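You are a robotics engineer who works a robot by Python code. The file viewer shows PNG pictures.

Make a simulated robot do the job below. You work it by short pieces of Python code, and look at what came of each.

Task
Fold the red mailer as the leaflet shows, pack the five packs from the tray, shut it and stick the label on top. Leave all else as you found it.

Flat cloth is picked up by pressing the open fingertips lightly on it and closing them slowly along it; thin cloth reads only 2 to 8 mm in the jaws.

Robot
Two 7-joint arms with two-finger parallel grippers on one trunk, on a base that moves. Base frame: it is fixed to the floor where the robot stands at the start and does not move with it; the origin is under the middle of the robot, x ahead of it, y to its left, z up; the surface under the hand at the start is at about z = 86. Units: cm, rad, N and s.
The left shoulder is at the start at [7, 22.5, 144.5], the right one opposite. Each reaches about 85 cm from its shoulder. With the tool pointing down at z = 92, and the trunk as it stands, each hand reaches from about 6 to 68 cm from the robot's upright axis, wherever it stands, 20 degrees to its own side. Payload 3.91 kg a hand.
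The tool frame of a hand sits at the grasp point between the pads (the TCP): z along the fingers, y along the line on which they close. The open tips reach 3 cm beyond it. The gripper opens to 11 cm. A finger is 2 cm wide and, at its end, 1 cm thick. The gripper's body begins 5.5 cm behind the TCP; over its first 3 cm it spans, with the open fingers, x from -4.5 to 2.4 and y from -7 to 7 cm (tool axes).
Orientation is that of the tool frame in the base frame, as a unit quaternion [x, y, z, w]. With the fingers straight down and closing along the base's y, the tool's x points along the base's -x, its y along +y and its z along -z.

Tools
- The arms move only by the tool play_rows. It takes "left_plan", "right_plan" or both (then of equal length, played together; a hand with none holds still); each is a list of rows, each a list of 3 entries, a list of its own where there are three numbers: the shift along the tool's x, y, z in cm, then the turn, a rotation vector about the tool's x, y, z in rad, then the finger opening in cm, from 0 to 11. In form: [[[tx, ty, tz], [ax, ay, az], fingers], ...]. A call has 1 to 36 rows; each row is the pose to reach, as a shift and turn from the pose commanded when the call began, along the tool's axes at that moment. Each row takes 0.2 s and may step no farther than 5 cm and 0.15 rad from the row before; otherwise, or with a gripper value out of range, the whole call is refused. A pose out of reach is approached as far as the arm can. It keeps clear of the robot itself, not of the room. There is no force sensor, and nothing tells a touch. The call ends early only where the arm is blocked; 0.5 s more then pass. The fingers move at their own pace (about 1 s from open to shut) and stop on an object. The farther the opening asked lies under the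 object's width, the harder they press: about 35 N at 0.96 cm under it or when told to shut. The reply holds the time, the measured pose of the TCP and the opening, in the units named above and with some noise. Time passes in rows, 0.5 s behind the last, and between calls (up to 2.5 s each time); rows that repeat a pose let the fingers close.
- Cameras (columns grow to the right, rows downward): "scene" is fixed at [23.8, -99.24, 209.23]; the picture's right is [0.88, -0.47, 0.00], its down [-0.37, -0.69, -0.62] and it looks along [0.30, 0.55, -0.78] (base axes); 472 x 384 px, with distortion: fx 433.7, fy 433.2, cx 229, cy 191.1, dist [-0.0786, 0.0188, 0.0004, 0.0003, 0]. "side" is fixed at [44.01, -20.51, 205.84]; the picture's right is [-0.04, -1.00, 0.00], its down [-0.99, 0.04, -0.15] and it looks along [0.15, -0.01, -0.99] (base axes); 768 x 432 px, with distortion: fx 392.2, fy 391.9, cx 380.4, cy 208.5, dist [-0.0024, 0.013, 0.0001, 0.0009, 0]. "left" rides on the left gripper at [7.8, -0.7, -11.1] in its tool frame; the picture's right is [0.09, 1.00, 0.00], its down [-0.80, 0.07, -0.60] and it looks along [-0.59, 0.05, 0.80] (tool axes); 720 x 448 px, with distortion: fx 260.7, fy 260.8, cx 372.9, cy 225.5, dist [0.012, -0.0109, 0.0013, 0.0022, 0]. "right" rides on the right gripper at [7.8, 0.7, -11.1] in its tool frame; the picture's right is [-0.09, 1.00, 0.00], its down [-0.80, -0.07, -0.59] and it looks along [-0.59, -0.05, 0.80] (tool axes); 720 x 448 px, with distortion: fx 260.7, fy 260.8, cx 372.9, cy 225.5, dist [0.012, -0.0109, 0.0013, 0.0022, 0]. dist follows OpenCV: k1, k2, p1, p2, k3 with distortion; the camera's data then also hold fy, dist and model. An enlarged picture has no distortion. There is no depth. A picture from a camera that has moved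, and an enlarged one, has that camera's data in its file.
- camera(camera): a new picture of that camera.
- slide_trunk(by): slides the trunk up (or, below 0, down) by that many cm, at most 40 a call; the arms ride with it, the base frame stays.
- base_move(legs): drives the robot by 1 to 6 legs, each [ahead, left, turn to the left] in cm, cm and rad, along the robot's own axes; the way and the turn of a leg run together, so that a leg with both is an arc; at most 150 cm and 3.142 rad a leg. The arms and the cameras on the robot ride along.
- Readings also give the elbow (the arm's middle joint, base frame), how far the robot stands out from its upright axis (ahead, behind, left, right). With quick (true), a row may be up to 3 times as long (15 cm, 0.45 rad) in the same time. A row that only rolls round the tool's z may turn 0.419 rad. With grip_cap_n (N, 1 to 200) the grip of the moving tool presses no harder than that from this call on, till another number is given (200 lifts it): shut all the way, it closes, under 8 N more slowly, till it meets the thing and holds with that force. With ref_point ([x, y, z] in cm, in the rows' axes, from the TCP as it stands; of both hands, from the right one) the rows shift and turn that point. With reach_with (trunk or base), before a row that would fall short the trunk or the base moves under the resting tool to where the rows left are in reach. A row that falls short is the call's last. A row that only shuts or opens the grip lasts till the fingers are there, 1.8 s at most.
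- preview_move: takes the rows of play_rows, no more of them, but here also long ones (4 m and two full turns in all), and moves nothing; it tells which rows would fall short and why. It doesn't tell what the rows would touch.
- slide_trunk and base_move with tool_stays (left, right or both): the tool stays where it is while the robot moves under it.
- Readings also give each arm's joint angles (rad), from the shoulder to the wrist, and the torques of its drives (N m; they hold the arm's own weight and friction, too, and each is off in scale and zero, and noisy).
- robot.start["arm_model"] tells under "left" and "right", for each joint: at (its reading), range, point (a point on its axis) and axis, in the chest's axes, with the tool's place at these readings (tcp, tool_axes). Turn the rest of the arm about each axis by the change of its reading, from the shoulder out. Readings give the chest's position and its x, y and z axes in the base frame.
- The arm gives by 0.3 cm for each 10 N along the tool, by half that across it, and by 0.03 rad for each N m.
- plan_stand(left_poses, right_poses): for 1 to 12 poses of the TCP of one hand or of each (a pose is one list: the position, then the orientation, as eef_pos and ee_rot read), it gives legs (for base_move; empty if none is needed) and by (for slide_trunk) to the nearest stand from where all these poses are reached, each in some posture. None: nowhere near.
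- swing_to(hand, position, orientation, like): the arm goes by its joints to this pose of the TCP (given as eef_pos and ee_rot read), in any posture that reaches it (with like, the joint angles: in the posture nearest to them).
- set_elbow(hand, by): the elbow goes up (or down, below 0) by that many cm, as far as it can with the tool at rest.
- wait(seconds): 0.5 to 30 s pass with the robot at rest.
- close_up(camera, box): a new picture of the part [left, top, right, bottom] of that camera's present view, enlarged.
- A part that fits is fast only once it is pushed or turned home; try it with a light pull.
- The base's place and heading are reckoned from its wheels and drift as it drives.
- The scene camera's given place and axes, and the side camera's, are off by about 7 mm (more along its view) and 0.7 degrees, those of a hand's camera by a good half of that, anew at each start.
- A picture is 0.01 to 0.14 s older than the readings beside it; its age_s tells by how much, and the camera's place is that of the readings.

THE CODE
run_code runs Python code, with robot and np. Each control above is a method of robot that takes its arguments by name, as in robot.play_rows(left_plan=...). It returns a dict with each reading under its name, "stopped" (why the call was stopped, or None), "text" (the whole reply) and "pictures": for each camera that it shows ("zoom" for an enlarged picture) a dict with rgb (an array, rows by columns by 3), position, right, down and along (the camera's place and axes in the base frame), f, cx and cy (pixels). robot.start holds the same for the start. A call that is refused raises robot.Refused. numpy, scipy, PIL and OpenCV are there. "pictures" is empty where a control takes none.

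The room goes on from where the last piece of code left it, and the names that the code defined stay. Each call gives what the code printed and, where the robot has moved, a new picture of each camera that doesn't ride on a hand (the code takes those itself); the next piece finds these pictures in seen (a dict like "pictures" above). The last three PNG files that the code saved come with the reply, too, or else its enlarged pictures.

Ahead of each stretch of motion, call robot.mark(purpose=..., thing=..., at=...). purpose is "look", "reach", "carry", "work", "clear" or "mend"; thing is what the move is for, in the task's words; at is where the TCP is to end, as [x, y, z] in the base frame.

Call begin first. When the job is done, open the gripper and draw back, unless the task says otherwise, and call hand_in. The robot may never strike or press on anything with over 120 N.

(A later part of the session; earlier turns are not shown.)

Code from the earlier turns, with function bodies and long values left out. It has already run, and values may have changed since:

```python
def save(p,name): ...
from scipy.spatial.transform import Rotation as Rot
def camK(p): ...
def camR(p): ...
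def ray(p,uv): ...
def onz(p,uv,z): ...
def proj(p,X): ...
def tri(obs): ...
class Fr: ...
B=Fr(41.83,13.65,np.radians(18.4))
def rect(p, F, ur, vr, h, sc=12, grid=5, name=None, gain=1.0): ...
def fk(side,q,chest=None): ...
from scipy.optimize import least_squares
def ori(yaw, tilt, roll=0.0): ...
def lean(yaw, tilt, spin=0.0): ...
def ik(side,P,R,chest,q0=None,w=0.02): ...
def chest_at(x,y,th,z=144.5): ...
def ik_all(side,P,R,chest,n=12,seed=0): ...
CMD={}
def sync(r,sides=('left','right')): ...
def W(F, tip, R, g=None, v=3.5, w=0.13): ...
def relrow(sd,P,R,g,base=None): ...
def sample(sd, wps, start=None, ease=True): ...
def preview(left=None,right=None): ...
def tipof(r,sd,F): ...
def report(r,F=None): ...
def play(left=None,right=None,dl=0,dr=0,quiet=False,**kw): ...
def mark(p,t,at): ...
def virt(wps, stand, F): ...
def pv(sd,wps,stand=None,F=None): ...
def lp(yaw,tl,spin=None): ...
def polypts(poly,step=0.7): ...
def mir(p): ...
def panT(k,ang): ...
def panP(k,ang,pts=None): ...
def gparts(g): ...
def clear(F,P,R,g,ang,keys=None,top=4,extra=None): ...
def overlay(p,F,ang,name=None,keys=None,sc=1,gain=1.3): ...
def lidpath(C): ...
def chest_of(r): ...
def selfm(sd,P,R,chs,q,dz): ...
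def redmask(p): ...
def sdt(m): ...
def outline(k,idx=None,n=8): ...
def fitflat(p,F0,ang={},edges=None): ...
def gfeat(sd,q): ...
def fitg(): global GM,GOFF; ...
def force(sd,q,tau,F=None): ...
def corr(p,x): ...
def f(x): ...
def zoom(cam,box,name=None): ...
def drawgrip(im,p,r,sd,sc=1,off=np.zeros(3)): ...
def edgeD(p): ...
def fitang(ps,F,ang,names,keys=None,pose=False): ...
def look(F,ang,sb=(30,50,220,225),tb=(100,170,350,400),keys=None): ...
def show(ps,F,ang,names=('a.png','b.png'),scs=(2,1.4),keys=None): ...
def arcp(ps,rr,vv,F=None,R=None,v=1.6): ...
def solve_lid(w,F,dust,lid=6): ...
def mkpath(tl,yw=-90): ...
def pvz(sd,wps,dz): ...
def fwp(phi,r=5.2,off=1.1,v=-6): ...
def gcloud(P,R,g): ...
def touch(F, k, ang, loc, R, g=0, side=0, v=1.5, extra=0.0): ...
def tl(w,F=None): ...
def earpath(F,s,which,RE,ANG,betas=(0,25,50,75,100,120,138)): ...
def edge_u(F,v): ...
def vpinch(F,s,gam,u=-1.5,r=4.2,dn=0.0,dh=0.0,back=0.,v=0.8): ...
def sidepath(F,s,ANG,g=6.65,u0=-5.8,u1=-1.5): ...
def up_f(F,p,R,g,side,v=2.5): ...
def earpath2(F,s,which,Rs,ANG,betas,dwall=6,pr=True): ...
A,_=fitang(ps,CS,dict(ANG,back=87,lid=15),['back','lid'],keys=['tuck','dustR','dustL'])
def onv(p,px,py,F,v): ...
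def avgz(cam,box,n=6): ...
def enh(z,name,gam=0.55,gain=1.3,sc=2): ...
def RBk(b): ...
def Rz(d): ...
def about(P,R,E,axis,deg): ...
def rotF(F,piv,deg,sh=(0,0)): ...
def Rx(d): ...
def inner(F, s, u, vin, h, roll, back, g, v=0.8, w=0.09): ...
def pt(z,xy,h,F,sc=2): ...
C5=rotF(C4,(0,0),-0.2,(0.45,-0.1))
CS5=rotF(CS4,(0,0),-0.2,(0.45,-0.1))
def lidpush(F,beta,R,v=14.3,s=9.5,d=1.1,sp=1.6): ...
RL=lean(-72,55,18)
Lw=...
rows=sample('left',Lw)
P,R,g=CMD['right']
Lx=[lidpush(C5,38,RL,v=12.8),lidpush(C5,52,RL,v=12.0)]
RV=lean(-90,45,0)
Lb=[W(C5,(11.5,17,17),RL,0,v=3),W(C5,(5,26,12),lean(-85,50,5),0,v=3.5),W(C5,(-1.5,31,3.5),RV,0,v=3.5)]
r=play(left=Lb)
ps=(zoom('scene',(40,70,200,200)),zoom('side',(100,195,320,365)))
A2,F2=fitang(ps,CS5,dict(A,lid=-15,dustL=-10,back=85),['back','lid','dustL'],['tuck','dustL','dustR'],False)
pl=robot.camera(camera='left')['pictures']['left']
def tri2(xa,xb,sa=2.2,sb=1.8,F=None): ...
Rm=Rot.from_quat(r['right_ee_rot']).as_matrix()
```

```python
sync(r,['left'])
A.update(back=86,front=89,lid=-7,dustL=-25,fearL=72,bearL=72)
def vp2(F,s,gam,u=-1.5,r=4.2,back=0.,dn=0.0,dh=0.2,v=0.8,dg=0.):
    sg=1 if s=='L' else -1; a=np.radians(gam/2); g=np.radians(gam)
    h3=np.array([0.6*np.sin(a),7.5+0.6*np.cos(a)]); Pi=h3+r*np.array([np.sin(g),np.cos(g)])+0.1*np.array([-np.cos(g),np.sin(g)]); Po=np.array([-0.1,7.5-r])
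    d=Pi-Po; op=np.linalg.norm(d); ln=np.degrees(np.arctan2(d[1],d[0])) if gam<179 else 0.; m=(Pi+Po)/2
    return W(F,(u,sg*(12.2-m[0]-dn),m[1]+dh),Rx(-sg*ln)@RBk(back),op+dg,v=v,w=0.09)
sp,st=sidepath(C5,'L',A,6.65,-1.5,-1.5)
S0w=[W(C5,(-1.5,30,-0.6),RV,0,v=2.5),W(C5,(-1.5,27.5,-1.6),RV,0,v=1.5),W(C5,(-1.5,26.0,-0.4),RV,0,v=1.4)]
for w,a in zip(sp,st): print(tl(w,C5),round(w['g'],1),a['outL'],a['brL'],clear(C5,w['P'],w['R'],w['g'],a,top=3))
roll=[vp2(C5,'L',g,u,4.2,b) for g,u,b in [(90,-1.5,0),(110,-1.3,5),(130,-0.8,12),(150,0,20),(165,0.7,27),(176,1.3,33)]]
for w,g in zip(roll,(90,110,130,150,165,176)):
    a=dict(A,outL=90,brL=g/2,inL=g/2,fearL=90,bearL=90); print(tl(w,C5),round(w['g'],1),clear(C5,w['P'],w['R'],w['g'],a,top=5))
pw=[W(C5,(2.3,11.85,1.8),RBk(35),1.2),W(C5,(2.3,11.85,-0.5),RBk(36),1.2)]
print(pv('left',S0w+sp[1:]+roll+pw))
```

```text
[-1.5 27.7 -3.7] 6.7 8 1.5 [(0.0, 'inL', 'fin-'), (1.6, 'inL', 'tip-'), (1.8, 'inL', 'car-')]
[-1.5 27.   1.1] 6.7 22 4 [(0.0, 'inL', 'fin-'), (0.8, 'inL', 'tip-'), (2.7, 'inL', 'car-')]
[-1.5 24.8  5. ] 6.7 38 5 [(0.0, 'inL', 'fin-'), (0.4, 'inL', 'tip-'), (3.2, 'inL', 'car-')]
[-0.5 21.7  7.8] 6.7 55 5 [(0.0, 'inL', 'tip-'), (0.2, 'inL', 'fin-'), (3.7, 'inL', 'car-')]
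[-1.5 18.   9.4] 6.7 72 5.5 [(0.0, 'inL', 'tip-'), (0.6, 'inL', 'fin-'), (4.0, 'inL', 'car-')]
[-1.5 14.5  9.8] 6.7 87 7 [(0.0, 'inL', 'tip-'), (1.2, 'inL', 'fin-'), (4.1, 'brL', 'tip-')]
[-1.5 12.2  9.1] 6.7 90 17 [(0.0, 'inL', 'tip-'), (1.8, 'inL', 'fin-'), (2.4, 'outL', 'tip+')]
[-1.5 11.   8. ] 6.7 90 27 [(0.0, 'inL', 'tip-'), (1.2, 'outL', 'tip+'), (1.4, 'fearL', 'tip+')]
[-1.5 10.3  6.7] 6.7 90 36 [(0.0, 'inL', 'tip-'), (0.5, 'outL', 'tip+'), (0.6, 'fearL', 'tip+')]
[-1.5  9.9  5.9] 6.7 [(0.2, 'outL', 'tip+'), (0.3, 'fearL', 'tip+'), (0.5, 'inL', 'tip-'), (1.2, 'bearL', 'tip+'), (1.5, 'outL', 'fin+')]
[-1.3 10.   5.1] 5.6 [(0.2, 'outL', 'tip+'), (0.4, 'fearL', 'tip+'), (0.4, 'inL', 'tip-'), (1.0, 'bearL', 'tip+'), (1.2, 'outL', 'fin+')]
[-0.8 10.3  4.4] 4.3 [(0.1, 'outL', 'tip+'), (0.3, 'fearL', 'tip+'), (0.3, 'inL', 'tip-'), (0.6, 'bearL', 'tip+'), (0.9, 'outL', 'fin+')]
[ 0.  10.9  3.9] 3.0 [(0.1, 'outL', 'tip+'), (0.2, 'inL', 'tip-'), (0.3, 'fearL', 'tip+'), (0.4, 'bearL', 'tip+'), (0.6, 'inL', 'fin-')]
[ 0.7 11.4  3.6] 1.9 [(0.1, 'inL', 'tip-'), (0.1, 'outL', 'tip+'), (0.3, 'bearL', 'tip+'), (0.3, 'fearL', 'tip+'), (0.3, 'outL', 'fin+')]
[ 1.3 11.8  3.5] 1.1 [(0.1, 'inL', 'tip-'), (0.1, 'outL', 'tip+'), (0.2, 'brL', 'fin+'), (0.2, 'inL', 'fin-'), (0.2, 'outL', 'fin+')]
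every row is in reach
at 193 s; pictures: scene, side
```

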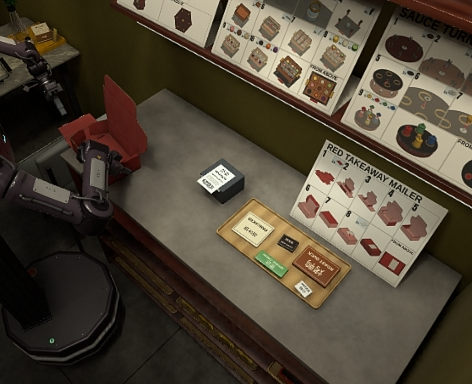

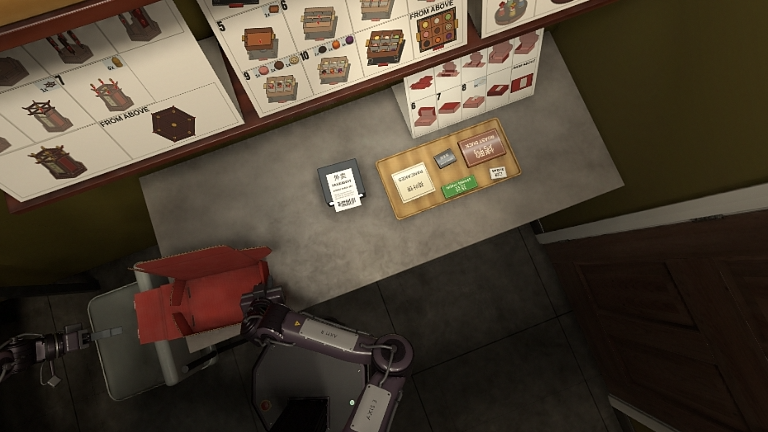

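```python
sp[3]=touch(C5,'inL',st[3],(-1.5,24.6),RV,6.65,side=-1,v=1.4)
S0w=[W(C5,(-1.3,29.3,0.2),RV,0,v=2.2),W(C5,(-1.3,26.3,-0.3),RV,0,v=1.6)]
a=sample('left',S0w,ease=False); b=sample('left',[W(C5,(-1.5,26.2,1.3),RV,6.65,v=0.6)]+sp[2:8],start=a[-1],ease=False)
rowsL=a[:-1]+[(a[-1][0],a[-1][1],6.65)]+[(p,q,6.65) for p,q,g in b]
tp=C5.l(CMD['right'][0]+3*CMD['right'][1][:,2]); print(tp)
wr=W(C5,(tp[0],tp[1]+0.05,tp[2]-0.05),Rx(-0.8)@RBk(34.2),0.0); wr['n']=4
mark('work','left side wall of the mailer',sp[7])
r=play(left=rowsL,right=[wr],dr=3)
print(force('left',r['left_joint angles'],r['left_joint torques']),force('right',r['right_joint angles'],r['right_joint torques']))
ps=(zoom('scene',(40,70,200,200)),zoom('side',(100,195,320,365)))
show(ps,CS5,st[7],scs=(2.2,1.8))
pl=robot.camera(camera='left')['pictures']['left']; overlay(pl,C5,st[7],'l.png',sc=2,gain=1.6);
```

```text
[  3.00798254 -11.64534413   1.73949429]
left tip [-0.74  9.9   8.08] dev [ 0.1  -0.03  0.1 ] drot [ 0.003  0.005 -0.   ] g 6.71 elbow [-23.  44.  45.] 
    q [1.065, 1.508, -1.646, 2.011, -0.578, 0.365, 2.241] tau [6.98, 4.32, 4.86, 3.17, 0.9, 1.12, -0.07]
right tip [  4.46 -12.57   1.61] dev [-0.05 -0.09 -0.08] drot [ 0.015 -0.003 -0.011] g 0.89 elbow [-20. -44.  29.] 
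    q [0.871, 0.464, -1.506, 1.784, -0.752, -1.105, 2.077] tau [13.69, -1.06, 2.93, 2.61, 0.42, 0.16, -0.11]
t 198.1 stopped None chest z 132.71 base [-4.42, 12.3, -0.004]
[-1.7 -0.1  0.8] [ 0.9  2.6 -8.5]
at 198 s; pictures: scene, side, a.png, b.png, l.png
```

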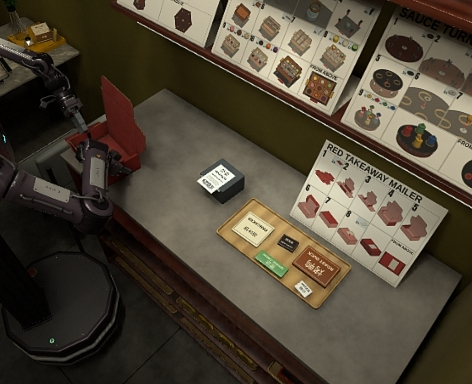

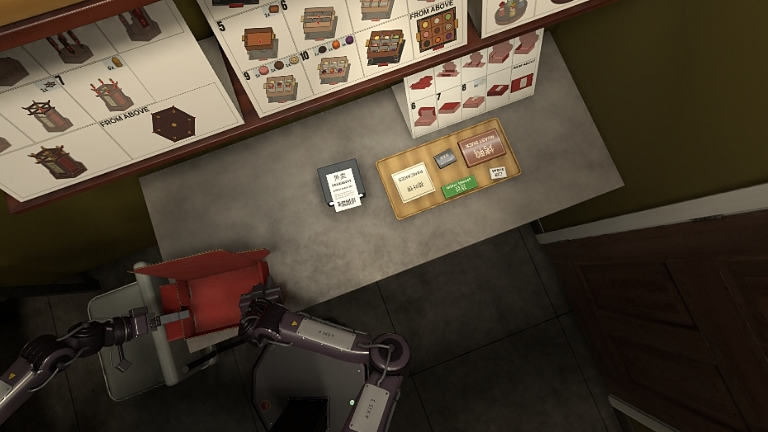

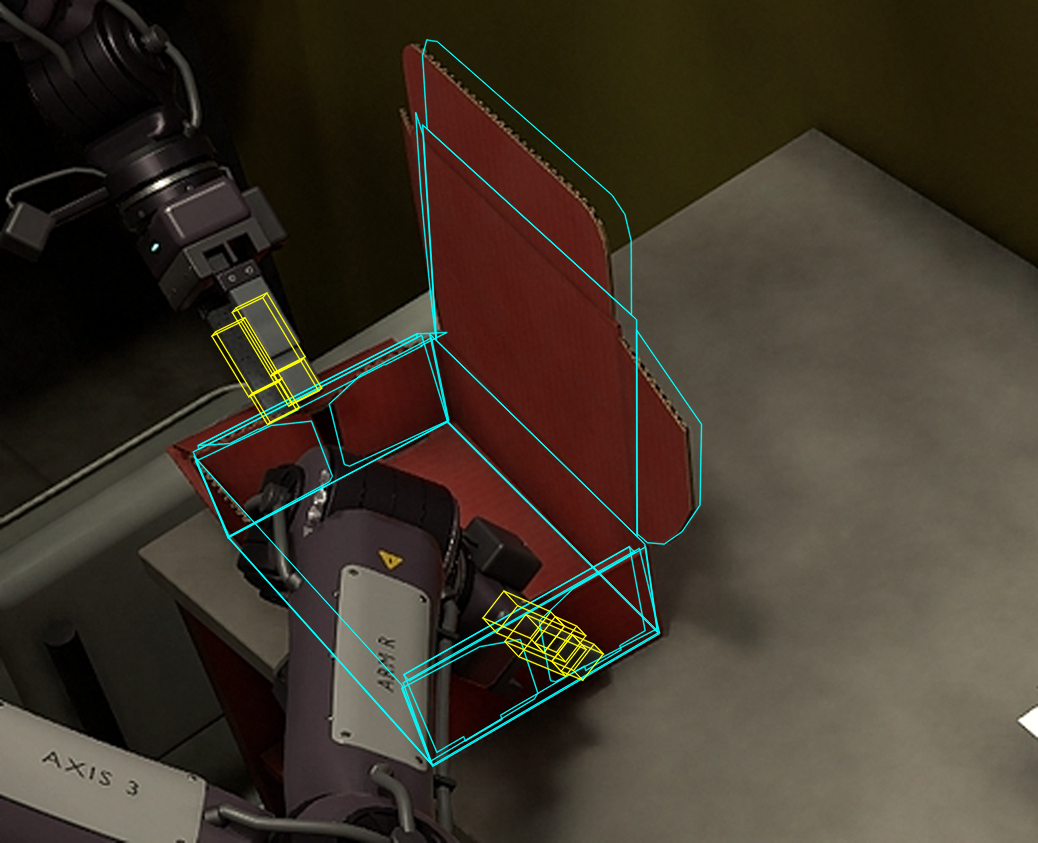

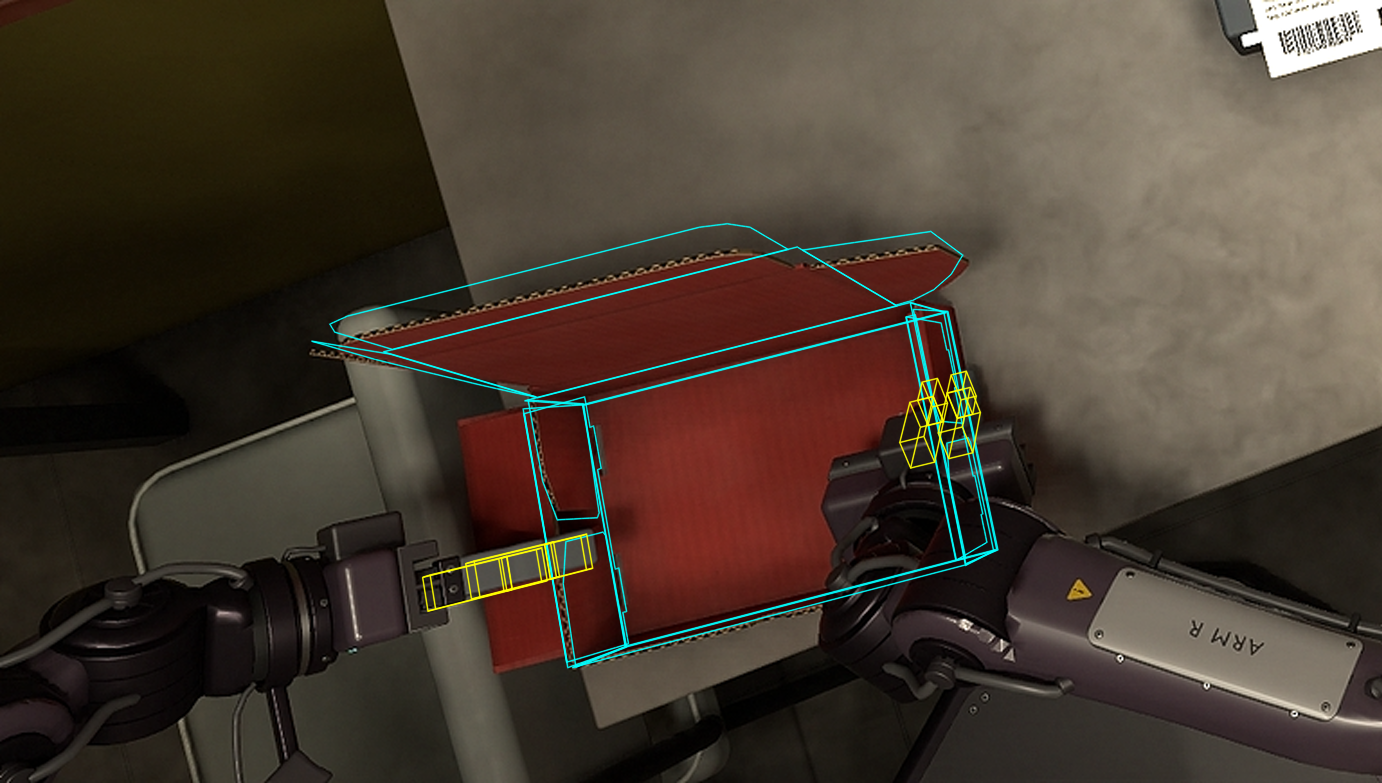

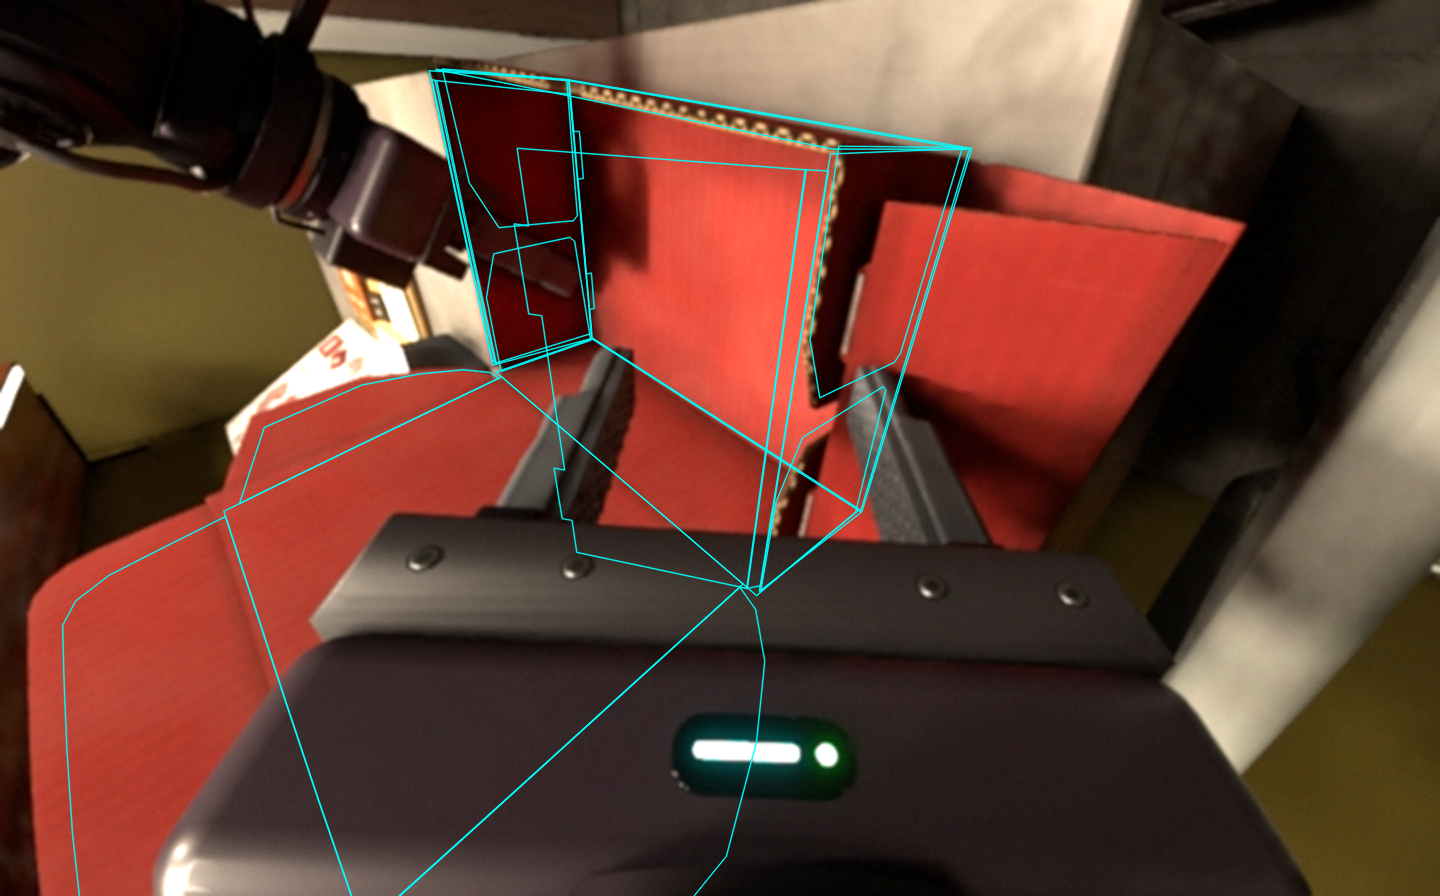

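```python
def fitpts(p,F,ang,names,obs,sc=2):
    def f(x):
        a=dict(ang); a.update(dict(zip(names,x)))
        if 'inL' in names and 'brL' not in names: a['brL']=a['inL']
        return np.concatenate([proj(p,F.w(panP(k,a,[[l[0],l[1],0.0]])))[0]-((np.array(xy)+0.5)/sc-0.5) for k,l,xy in obs])
    s=least_squares(f,[ang[n] for n in names]); print(s.x.round(1),s.fun.round(1)); a=dict(ang); a.update(dict(zip(names,s.x)))
    if 'inL' in names and 'brL' not in names: a['brL']=a['inL']
    return a
A3=fitpts(pl,C5,dict(A,outL=15,inL=65,brL=65,fearL=88,bearL=88),['outL','inL'],[('inL',(-7.2,27.3),(886,201)),('outL',(-7.85,19.6),(1246,225)),('inL',(-5.4,27.5),(862,270)),('inL',(-2.9,27.5),(846,352))])
overlay(pl,C5,A3,'l.png',sc=2,gain=1.6,keys=['outL','brL','inL','fearL','bearL','front'])
print(panP('inL',A3,[[0,27.3,0],[0,20.2,0]]).round(1))
print([C5.l(B.w([u,27.7,0])).round(1) for u in (-11.75,-5,5)])
print([C5.l(B.w([0,v,-5])).round(1) for v in (37,42)])
```

```text
[16.2 66. ] [  2.3  -4.2  -5.1 -11.2   1.4  -0.9  -0.5   2.3]
[[ 0.  13.4  6.6]
 [ 0.  19.4  2.8]]
[array([-12.3,  14.8,  -0.2]), array([-5.6, 15.6, -0.2]), array([ 4.3, 16.7, -0.2])]
[array([-1.7, 25.4, -5.2]), array([-2.2, 30.4, -5.2])]
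at 198 s; pictures: l.png
```

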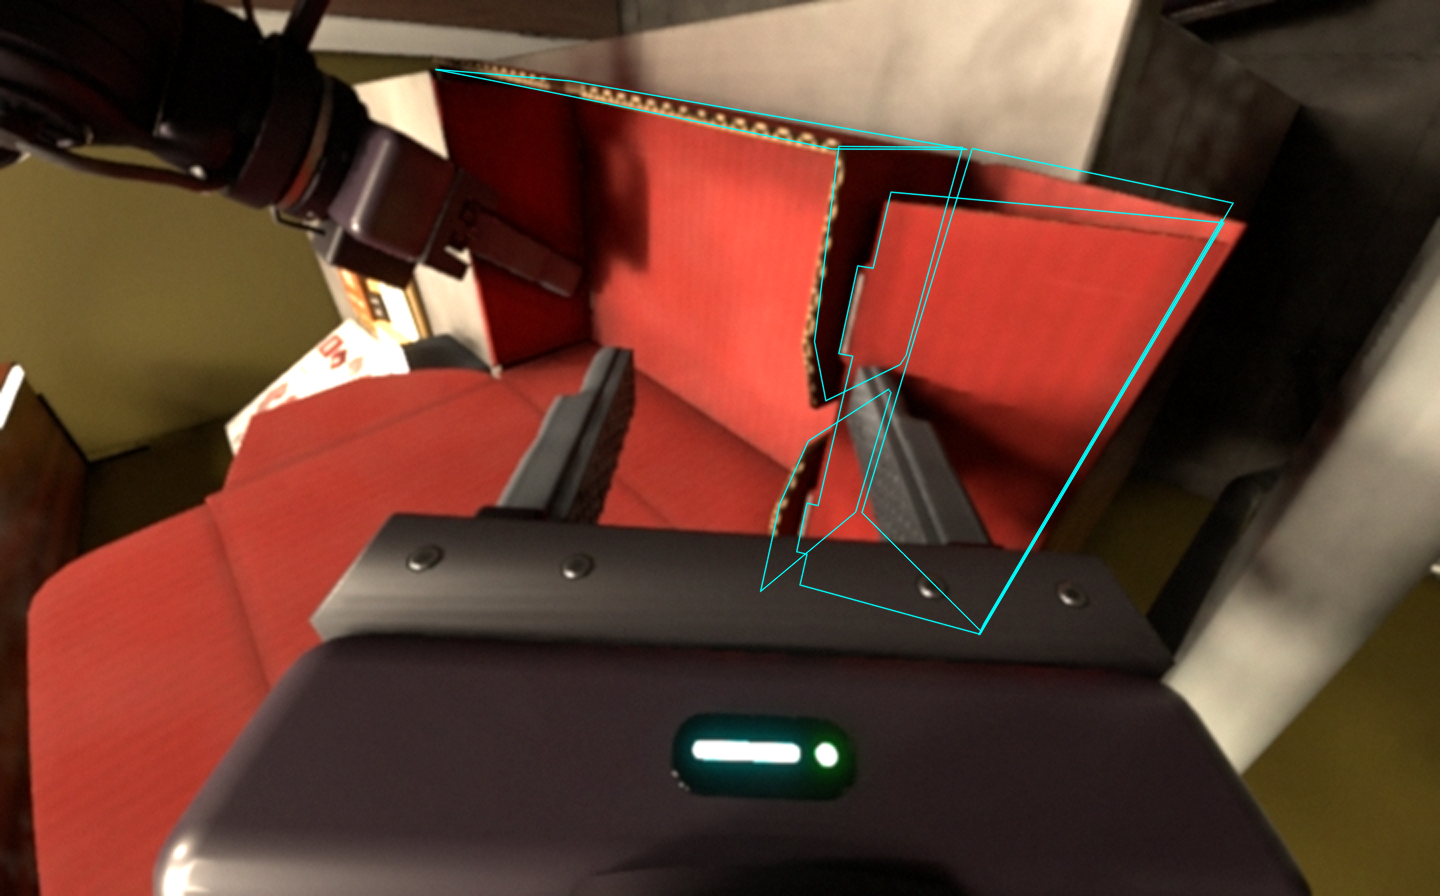

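```python
def lowf(F,v,h,lam,g,u=-1.3,sp=1.6,w=0.12):
    l=np.radians(lam); return W(F,(u,v-g/2*np.cos(l),h+g/2*np.sin(l)),lean(-90,lam,0),g,v=sp,w=w)
def lowon(F,th,rho,lam,g,sp=1.0):
    t=np.radians(th); return lowf(F,12.2+rho*np.cos(t)+0.15*np.sin(t),0.2+rho*np.sin(t)-0.15*np.cos(t),lam,g,sp=sp)
M1=[lowf(C5,17,6.3,48,10,sp=2),lowf(C5,22.8,5.3,60,10,sp=2.2),lowf(C5,23,0.5,70,10,sp=2.2),lowf(C5,21.6,-0.9,70,10),lowf(C5,18.6,-0.7,70,10)]
M2=[lowon(C5,12,6.0,70,10),lowon(C5,30,5.7,68,10),lowon(C5,55,5.0,62,10)]
M3=[lowon(C5,75,4.2,54,8.2),vp2(C5,'L',88,-1.3,4.2,0)]
print(pv('left',M1+M2+M3))
for w,(o,i) in zip(M1+M2+M3,[(12,50),(7,35),(7,35),(7,35),(7,35),(12,35),(30,35),(55,35),(75,38),(90,44)]):
    a=dict(A,outL=o,brL=i,inL=i,fearL=max(76,o),bearL=max(76,o)); print(tl(w,C5),clear(C5,w['P'],w['R'],w['g'],a,top=3),C5.l(gcloud(w['P'],w['R'],w['g']))[:,2].min().round(1))
```

```text
every row is in reach
[-1.3 13.7 10. ] [(-0.4, 'inL', 'tip+'), (0.9, 'inL', 'fin+'), (3.3, 'fearL', 'tip+')] 5.6
[-1.3 20.3  9.6] [(1.9, 'inL', 'tip+'), (3.3, 'inL', 'fin+'), (4.5, 'brL', 'tip+')] 4.4
[-1.3 21.3  5.2] [(1.9, 'inL', 'tip-'), (2.0, 'inL', 'fin-'), (3.1, 'brL', 'tip+')] -0.4
[-1.3 19.9  3.8] [(1.2, 'inL', 'fin-'), (1.8, 'inL', 'tip-'), (2.8, 'brL', 'tip+')] -1.8
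[-1.3 16.9  4. ] [(1.3, 'brL', 'tip+'), (1.3, 'outL', 'tip+'), (1.4, 'brL', 'fin+')] -1.6
[-1.3 16.4  6. ] [(-0.1, 'brL', 'tip+'), (-0.1, 'outL', 'tip+'), (0.1, 'inL', 'tip+')] 0.4
[-1.3 15.3  7.6] [(0.1, 'outL', 'tip+'), (0.3, 'brL', 'tip+'), (0.5, 'brL', 'fin+')] 2.0
[-1.3 12.8  8.6] [(0.2, 'outL', 'tip+'), (1.0, 'outL', 'fin+'), (1.1, 'brL', 'fin+')] 3.3
[-1.3 11.   7.5] [(-0.1, 'fearL', 'tip+'), (0.2, 'inL', 'tip-'), (0.3, 'outL', 'tip+')] 3.4
[-1.3  9.9  5.9] [(0.2, 'outL', 'tip+'), (0.3, 'fearL', 'tip+'), (0.5, 'inL', 'tip-')] 2.8
at 198 s; pictures: scene, side
```

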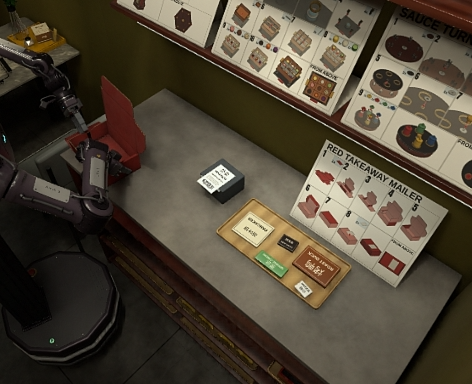

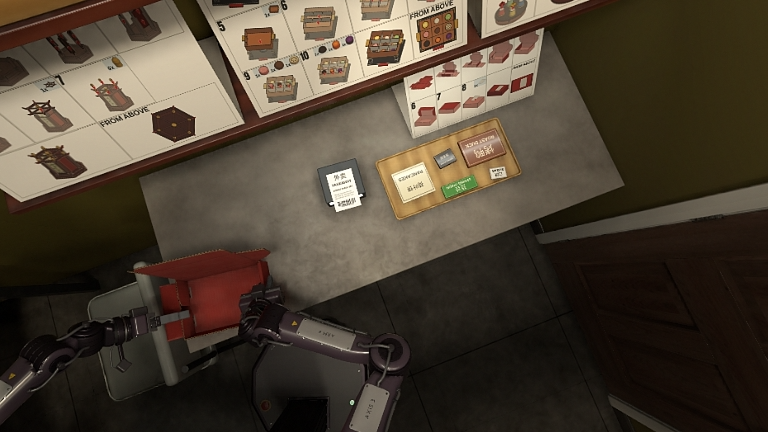

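```python
mark('mend','left side wall of the mailer',M1[-1])
rows=[(p,q,10.0 if i>0 else 7.5) for i,(p,q,g) in enumerate(sample('left',M1))]
r=play(left=rows)
print(force('left',r['left_joint angles'],r['left_joint torques']))
pl=robot.camera(camera='left')['pictures']['left']; overlay(pl,C5,dict(A,outL=7,brL=35,inL=35),'l.png',sc=2,gain=1.6,keys=['outL','brL','inL','fearL','bearL','front']);
ps=(zoom('scene',(30,70,190,200)),zoom('side',(100,195,320,365)))
show(ps,CS5,dict(A,outL=7,brL=35,inL=35),scs=(2.0,1.5),keys=['outL','brL','inL','fearL','bearL','front'])
```

```text
left tip [-0.93 15.85  4.05] dev [-0.09  0.04  0.05] drot [-0.001  0.004  0.004] g 10.0 elbow [-21.  43.  42.] 
    q [0.887, 1.395, -1.876, 1.553, 0.047, 1.014, 2.25] tau [7.4, 7.93, 3.7, 1.11, 0.69, 0.98, 0.0]
right tip [  4.46 -12.61   1.59] dev [-0.03 -0.13 -0.1 ] drot [ 0.016  0.001 -0.011] g 0.89 elbow [-20. -44.  29.] 
    q [0.869, 0.464, -1.501, 1.787, -0.757, -1.105, 2.079] tau [13.16, -0.69, 3.82, 2.39, -0.23, -0.16, -0.03]
t 200.8 stopped None chest z 132.77 base [-4.42, 12.3, -0.004]
[-1.1  1.5 -1. ]
at 201 s; pictures: scene, side, l.png, a.png, b.png
```

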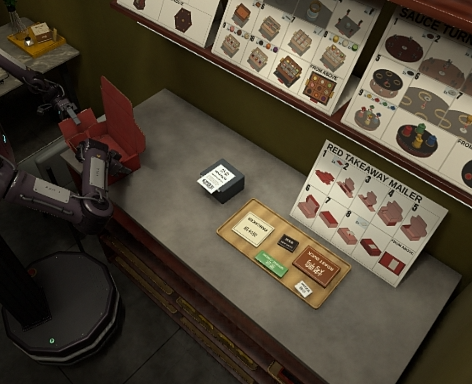

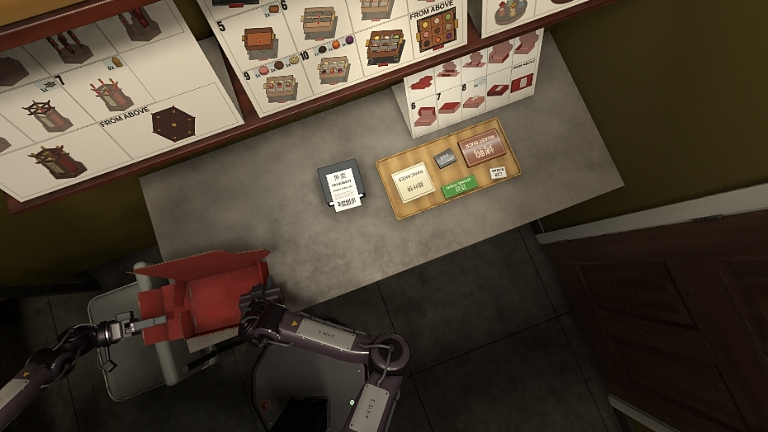

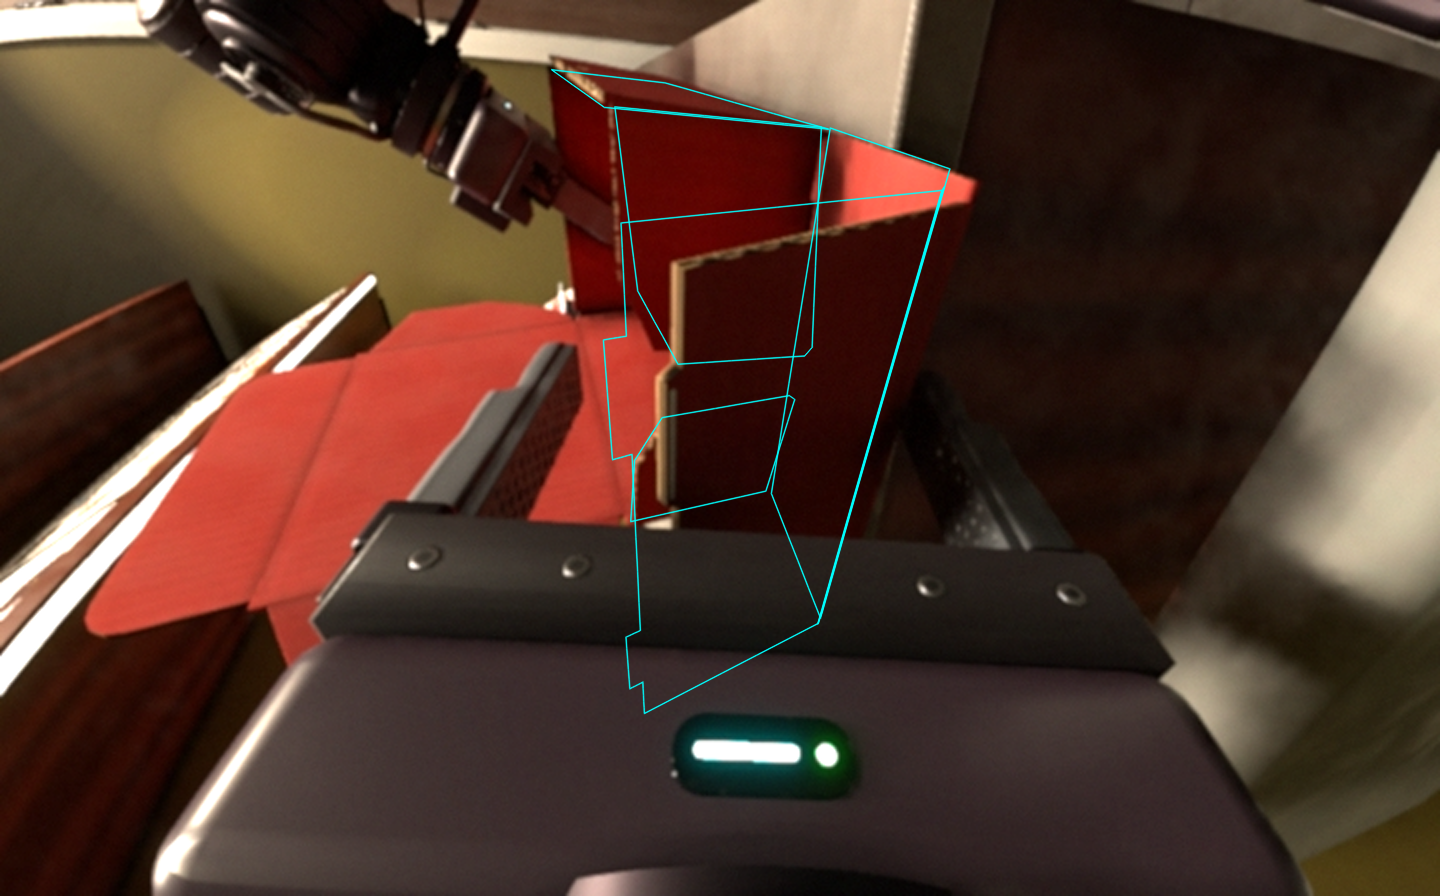

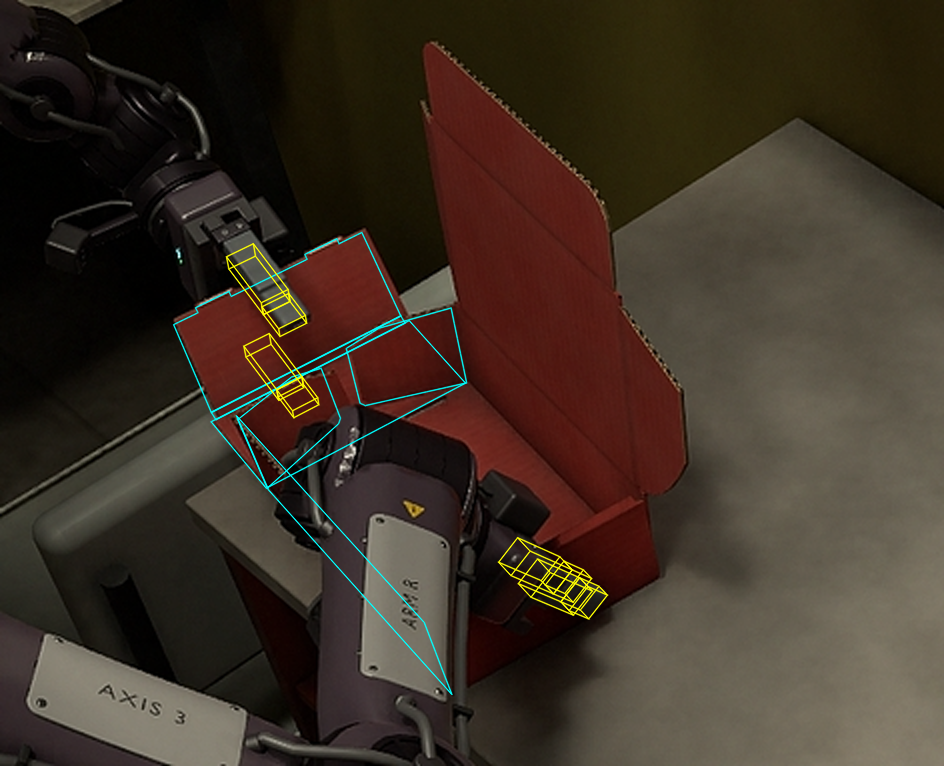

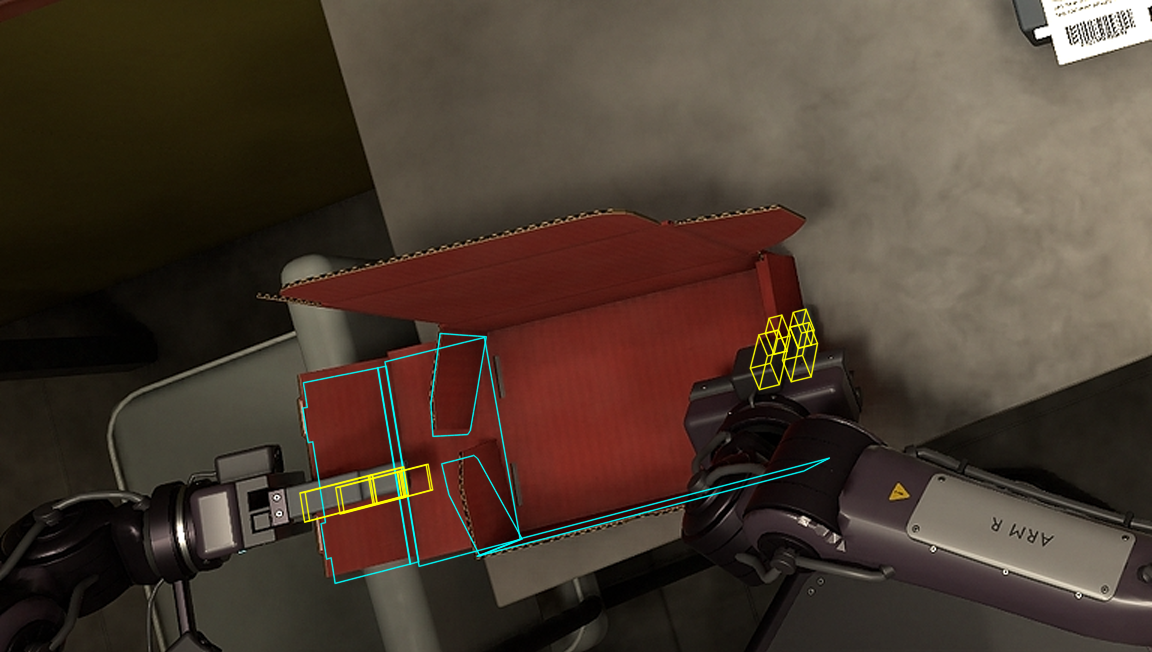

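```python
wl=[lowon(C5,5,6.2,70,10)]+M2+[lowon(C5,72,4.4,56,9.0)]
mark('work','left side wall of the mailer',wl[-1])
rows=sample('left',wl); rows=[(p,q,10.0 if g>9.7 else 9.0) for p,q,g in rows]
r=play(left=rows)
print(force('left',r['left_joint angles'],r['left_joint torques']))
a=dict(A,outL=72,brL=36,inL=36,fearL=80,bearL=76)
pl=robot.camera(camera='left')['pictures']['left']; overlay(pl,C5,a,'l.png',sc=2,gain=1.6,keys=['outL','brL','inL','fearL','bearL','front']);
ps=(zoom('scene',(30,70,190,200)),zoom('side',(100,195,320,365)))
show(ps,CS5,a,scs=(2.0,1.5),keys=['outL','brL','inL','fearL','bearL','front'])
```

```text
left tip [-0.67 11.13  7.94] dev [-0.03  0.99 -0.09] drot [0.016 0.002 0.001] g 9.26 elbow [-23.  44.  45.] 
    q [1.07, 1.524, -1.768, 1.911, -0.391, 0.588, 2.19] tau [8.86, -2.26, 6.37, 10.14, 2.43, 4.32, 0.16]
right tip [  4.6  -12.67   1.73] dev [ 0.08 -0.37  0.01] drot [ 0.08  -0.01   0.003] g 1.04 elbow [-20. -46.  30.] 
    q [0.913, 0.525, -1.562, 1.824, -0.642, -1.018, 2.047] tau [13.78, -6.91, 3.74, 5.75, 0.69, 0.34, -0.81]
t 203.4 stopped None chest z 132.73 base [-4.42, 12.3, -0.004]
[ -4.6 -13.9   8.2]
at 203 s; pictures: scene, side, l.png, a.png, b.png
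```

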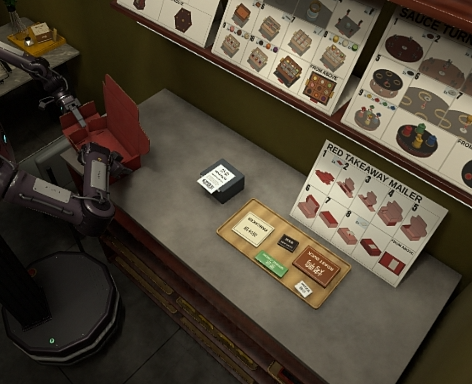

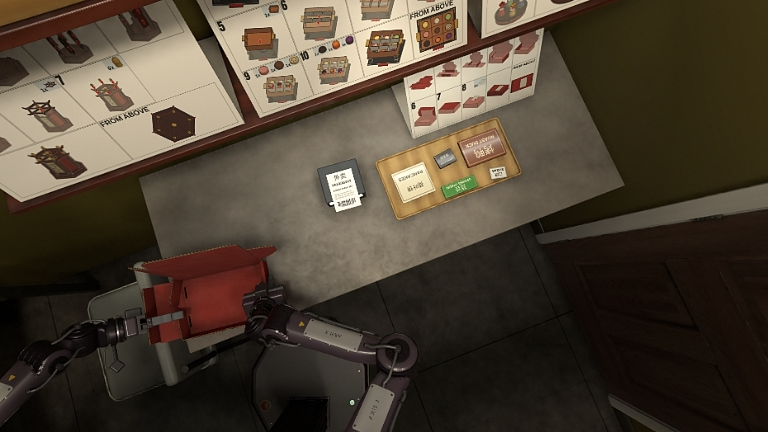

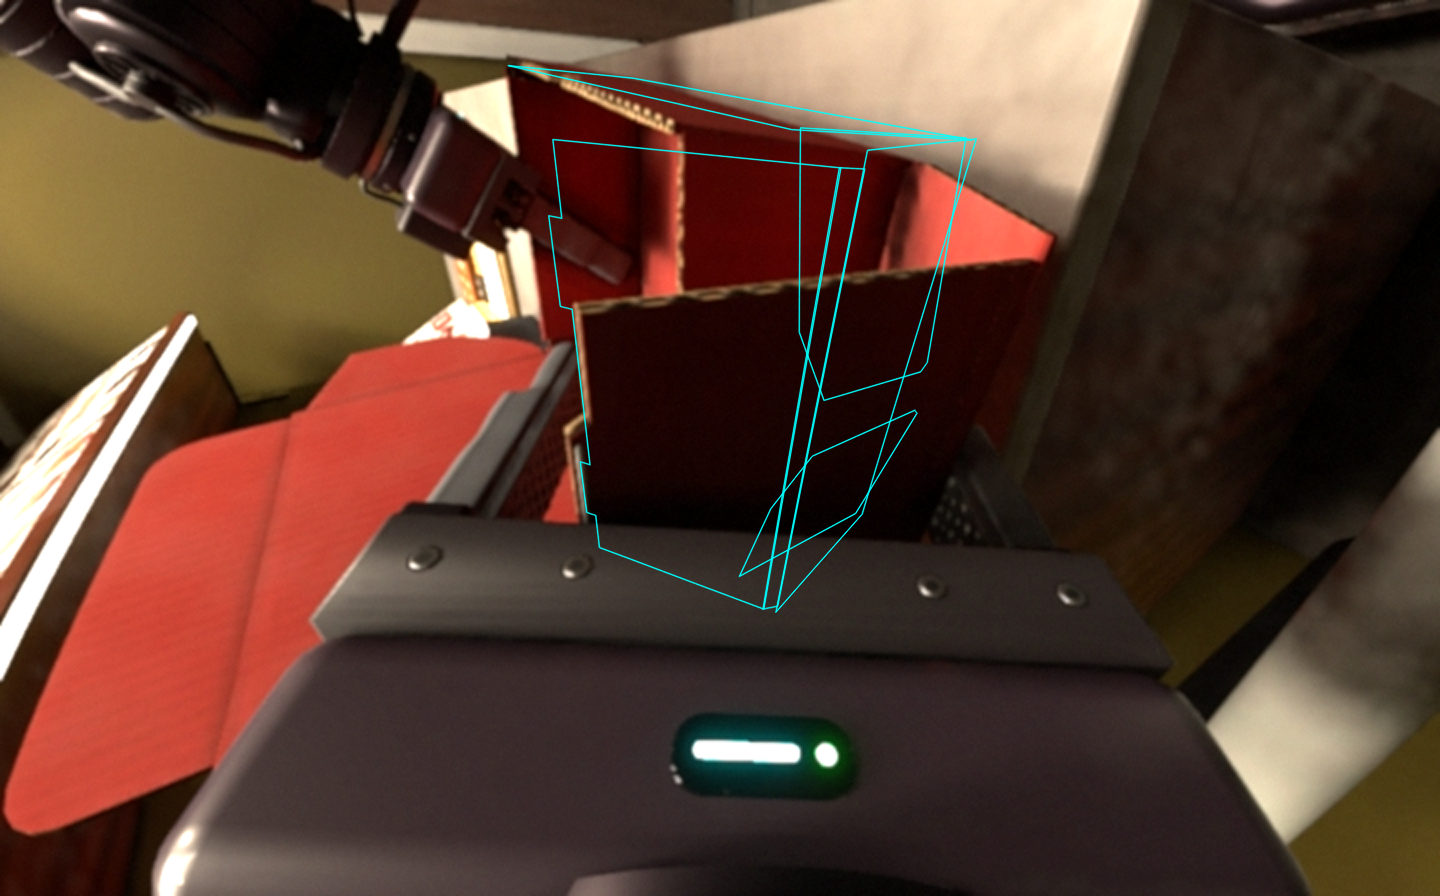

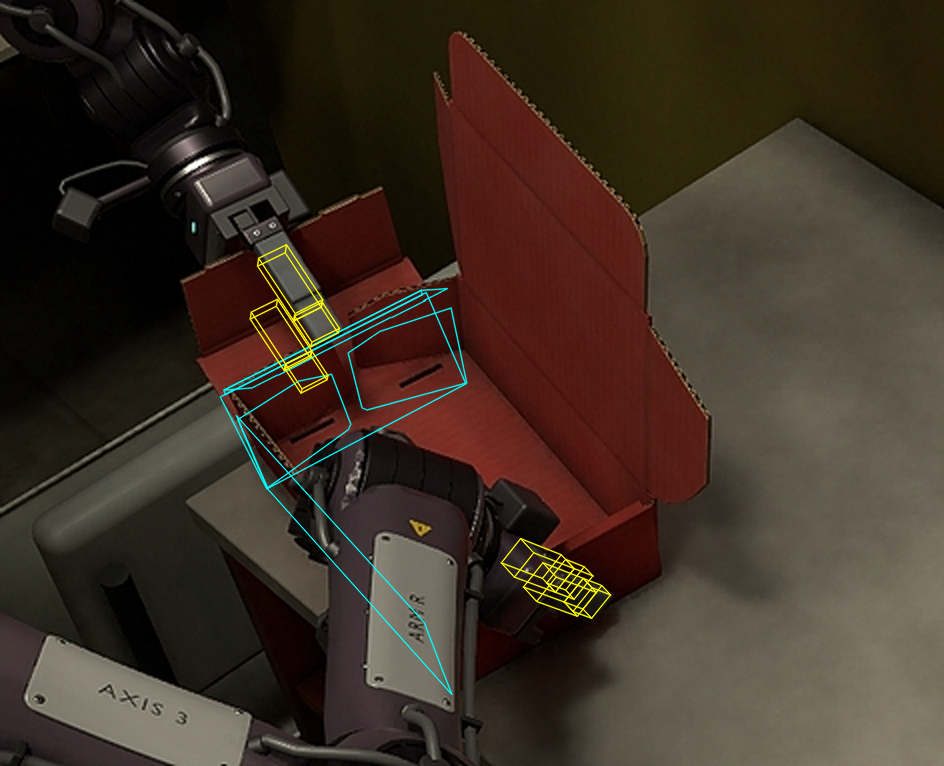

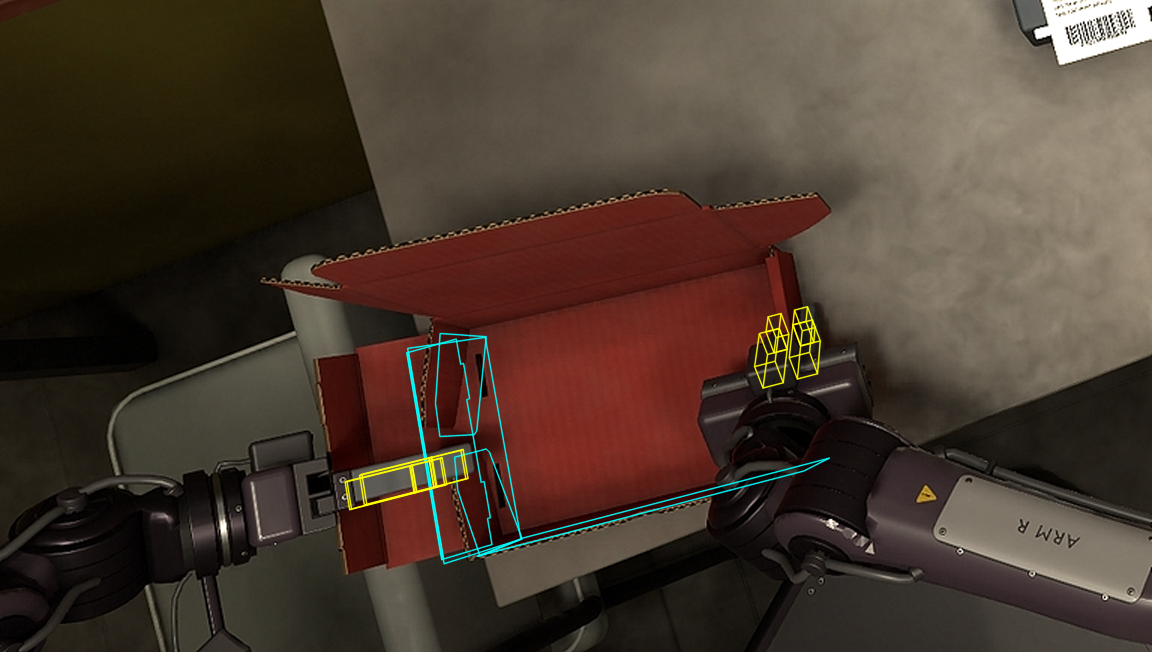

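```python
za=avgz('scene',[62,108,120,155],3); enh(za,'a.png',0.6,1.6,2.5)
zb=avgz('side',[135,265,225,345],3); enh(zb,'b.png',0.6,1.6,1.8)
zc=avgz('left',[320,40,550,183],3); enh(zc,'l.png',0.55,1.3,2)
```

```text
at 203 s; pictures: a.png, b.png, l.png
```

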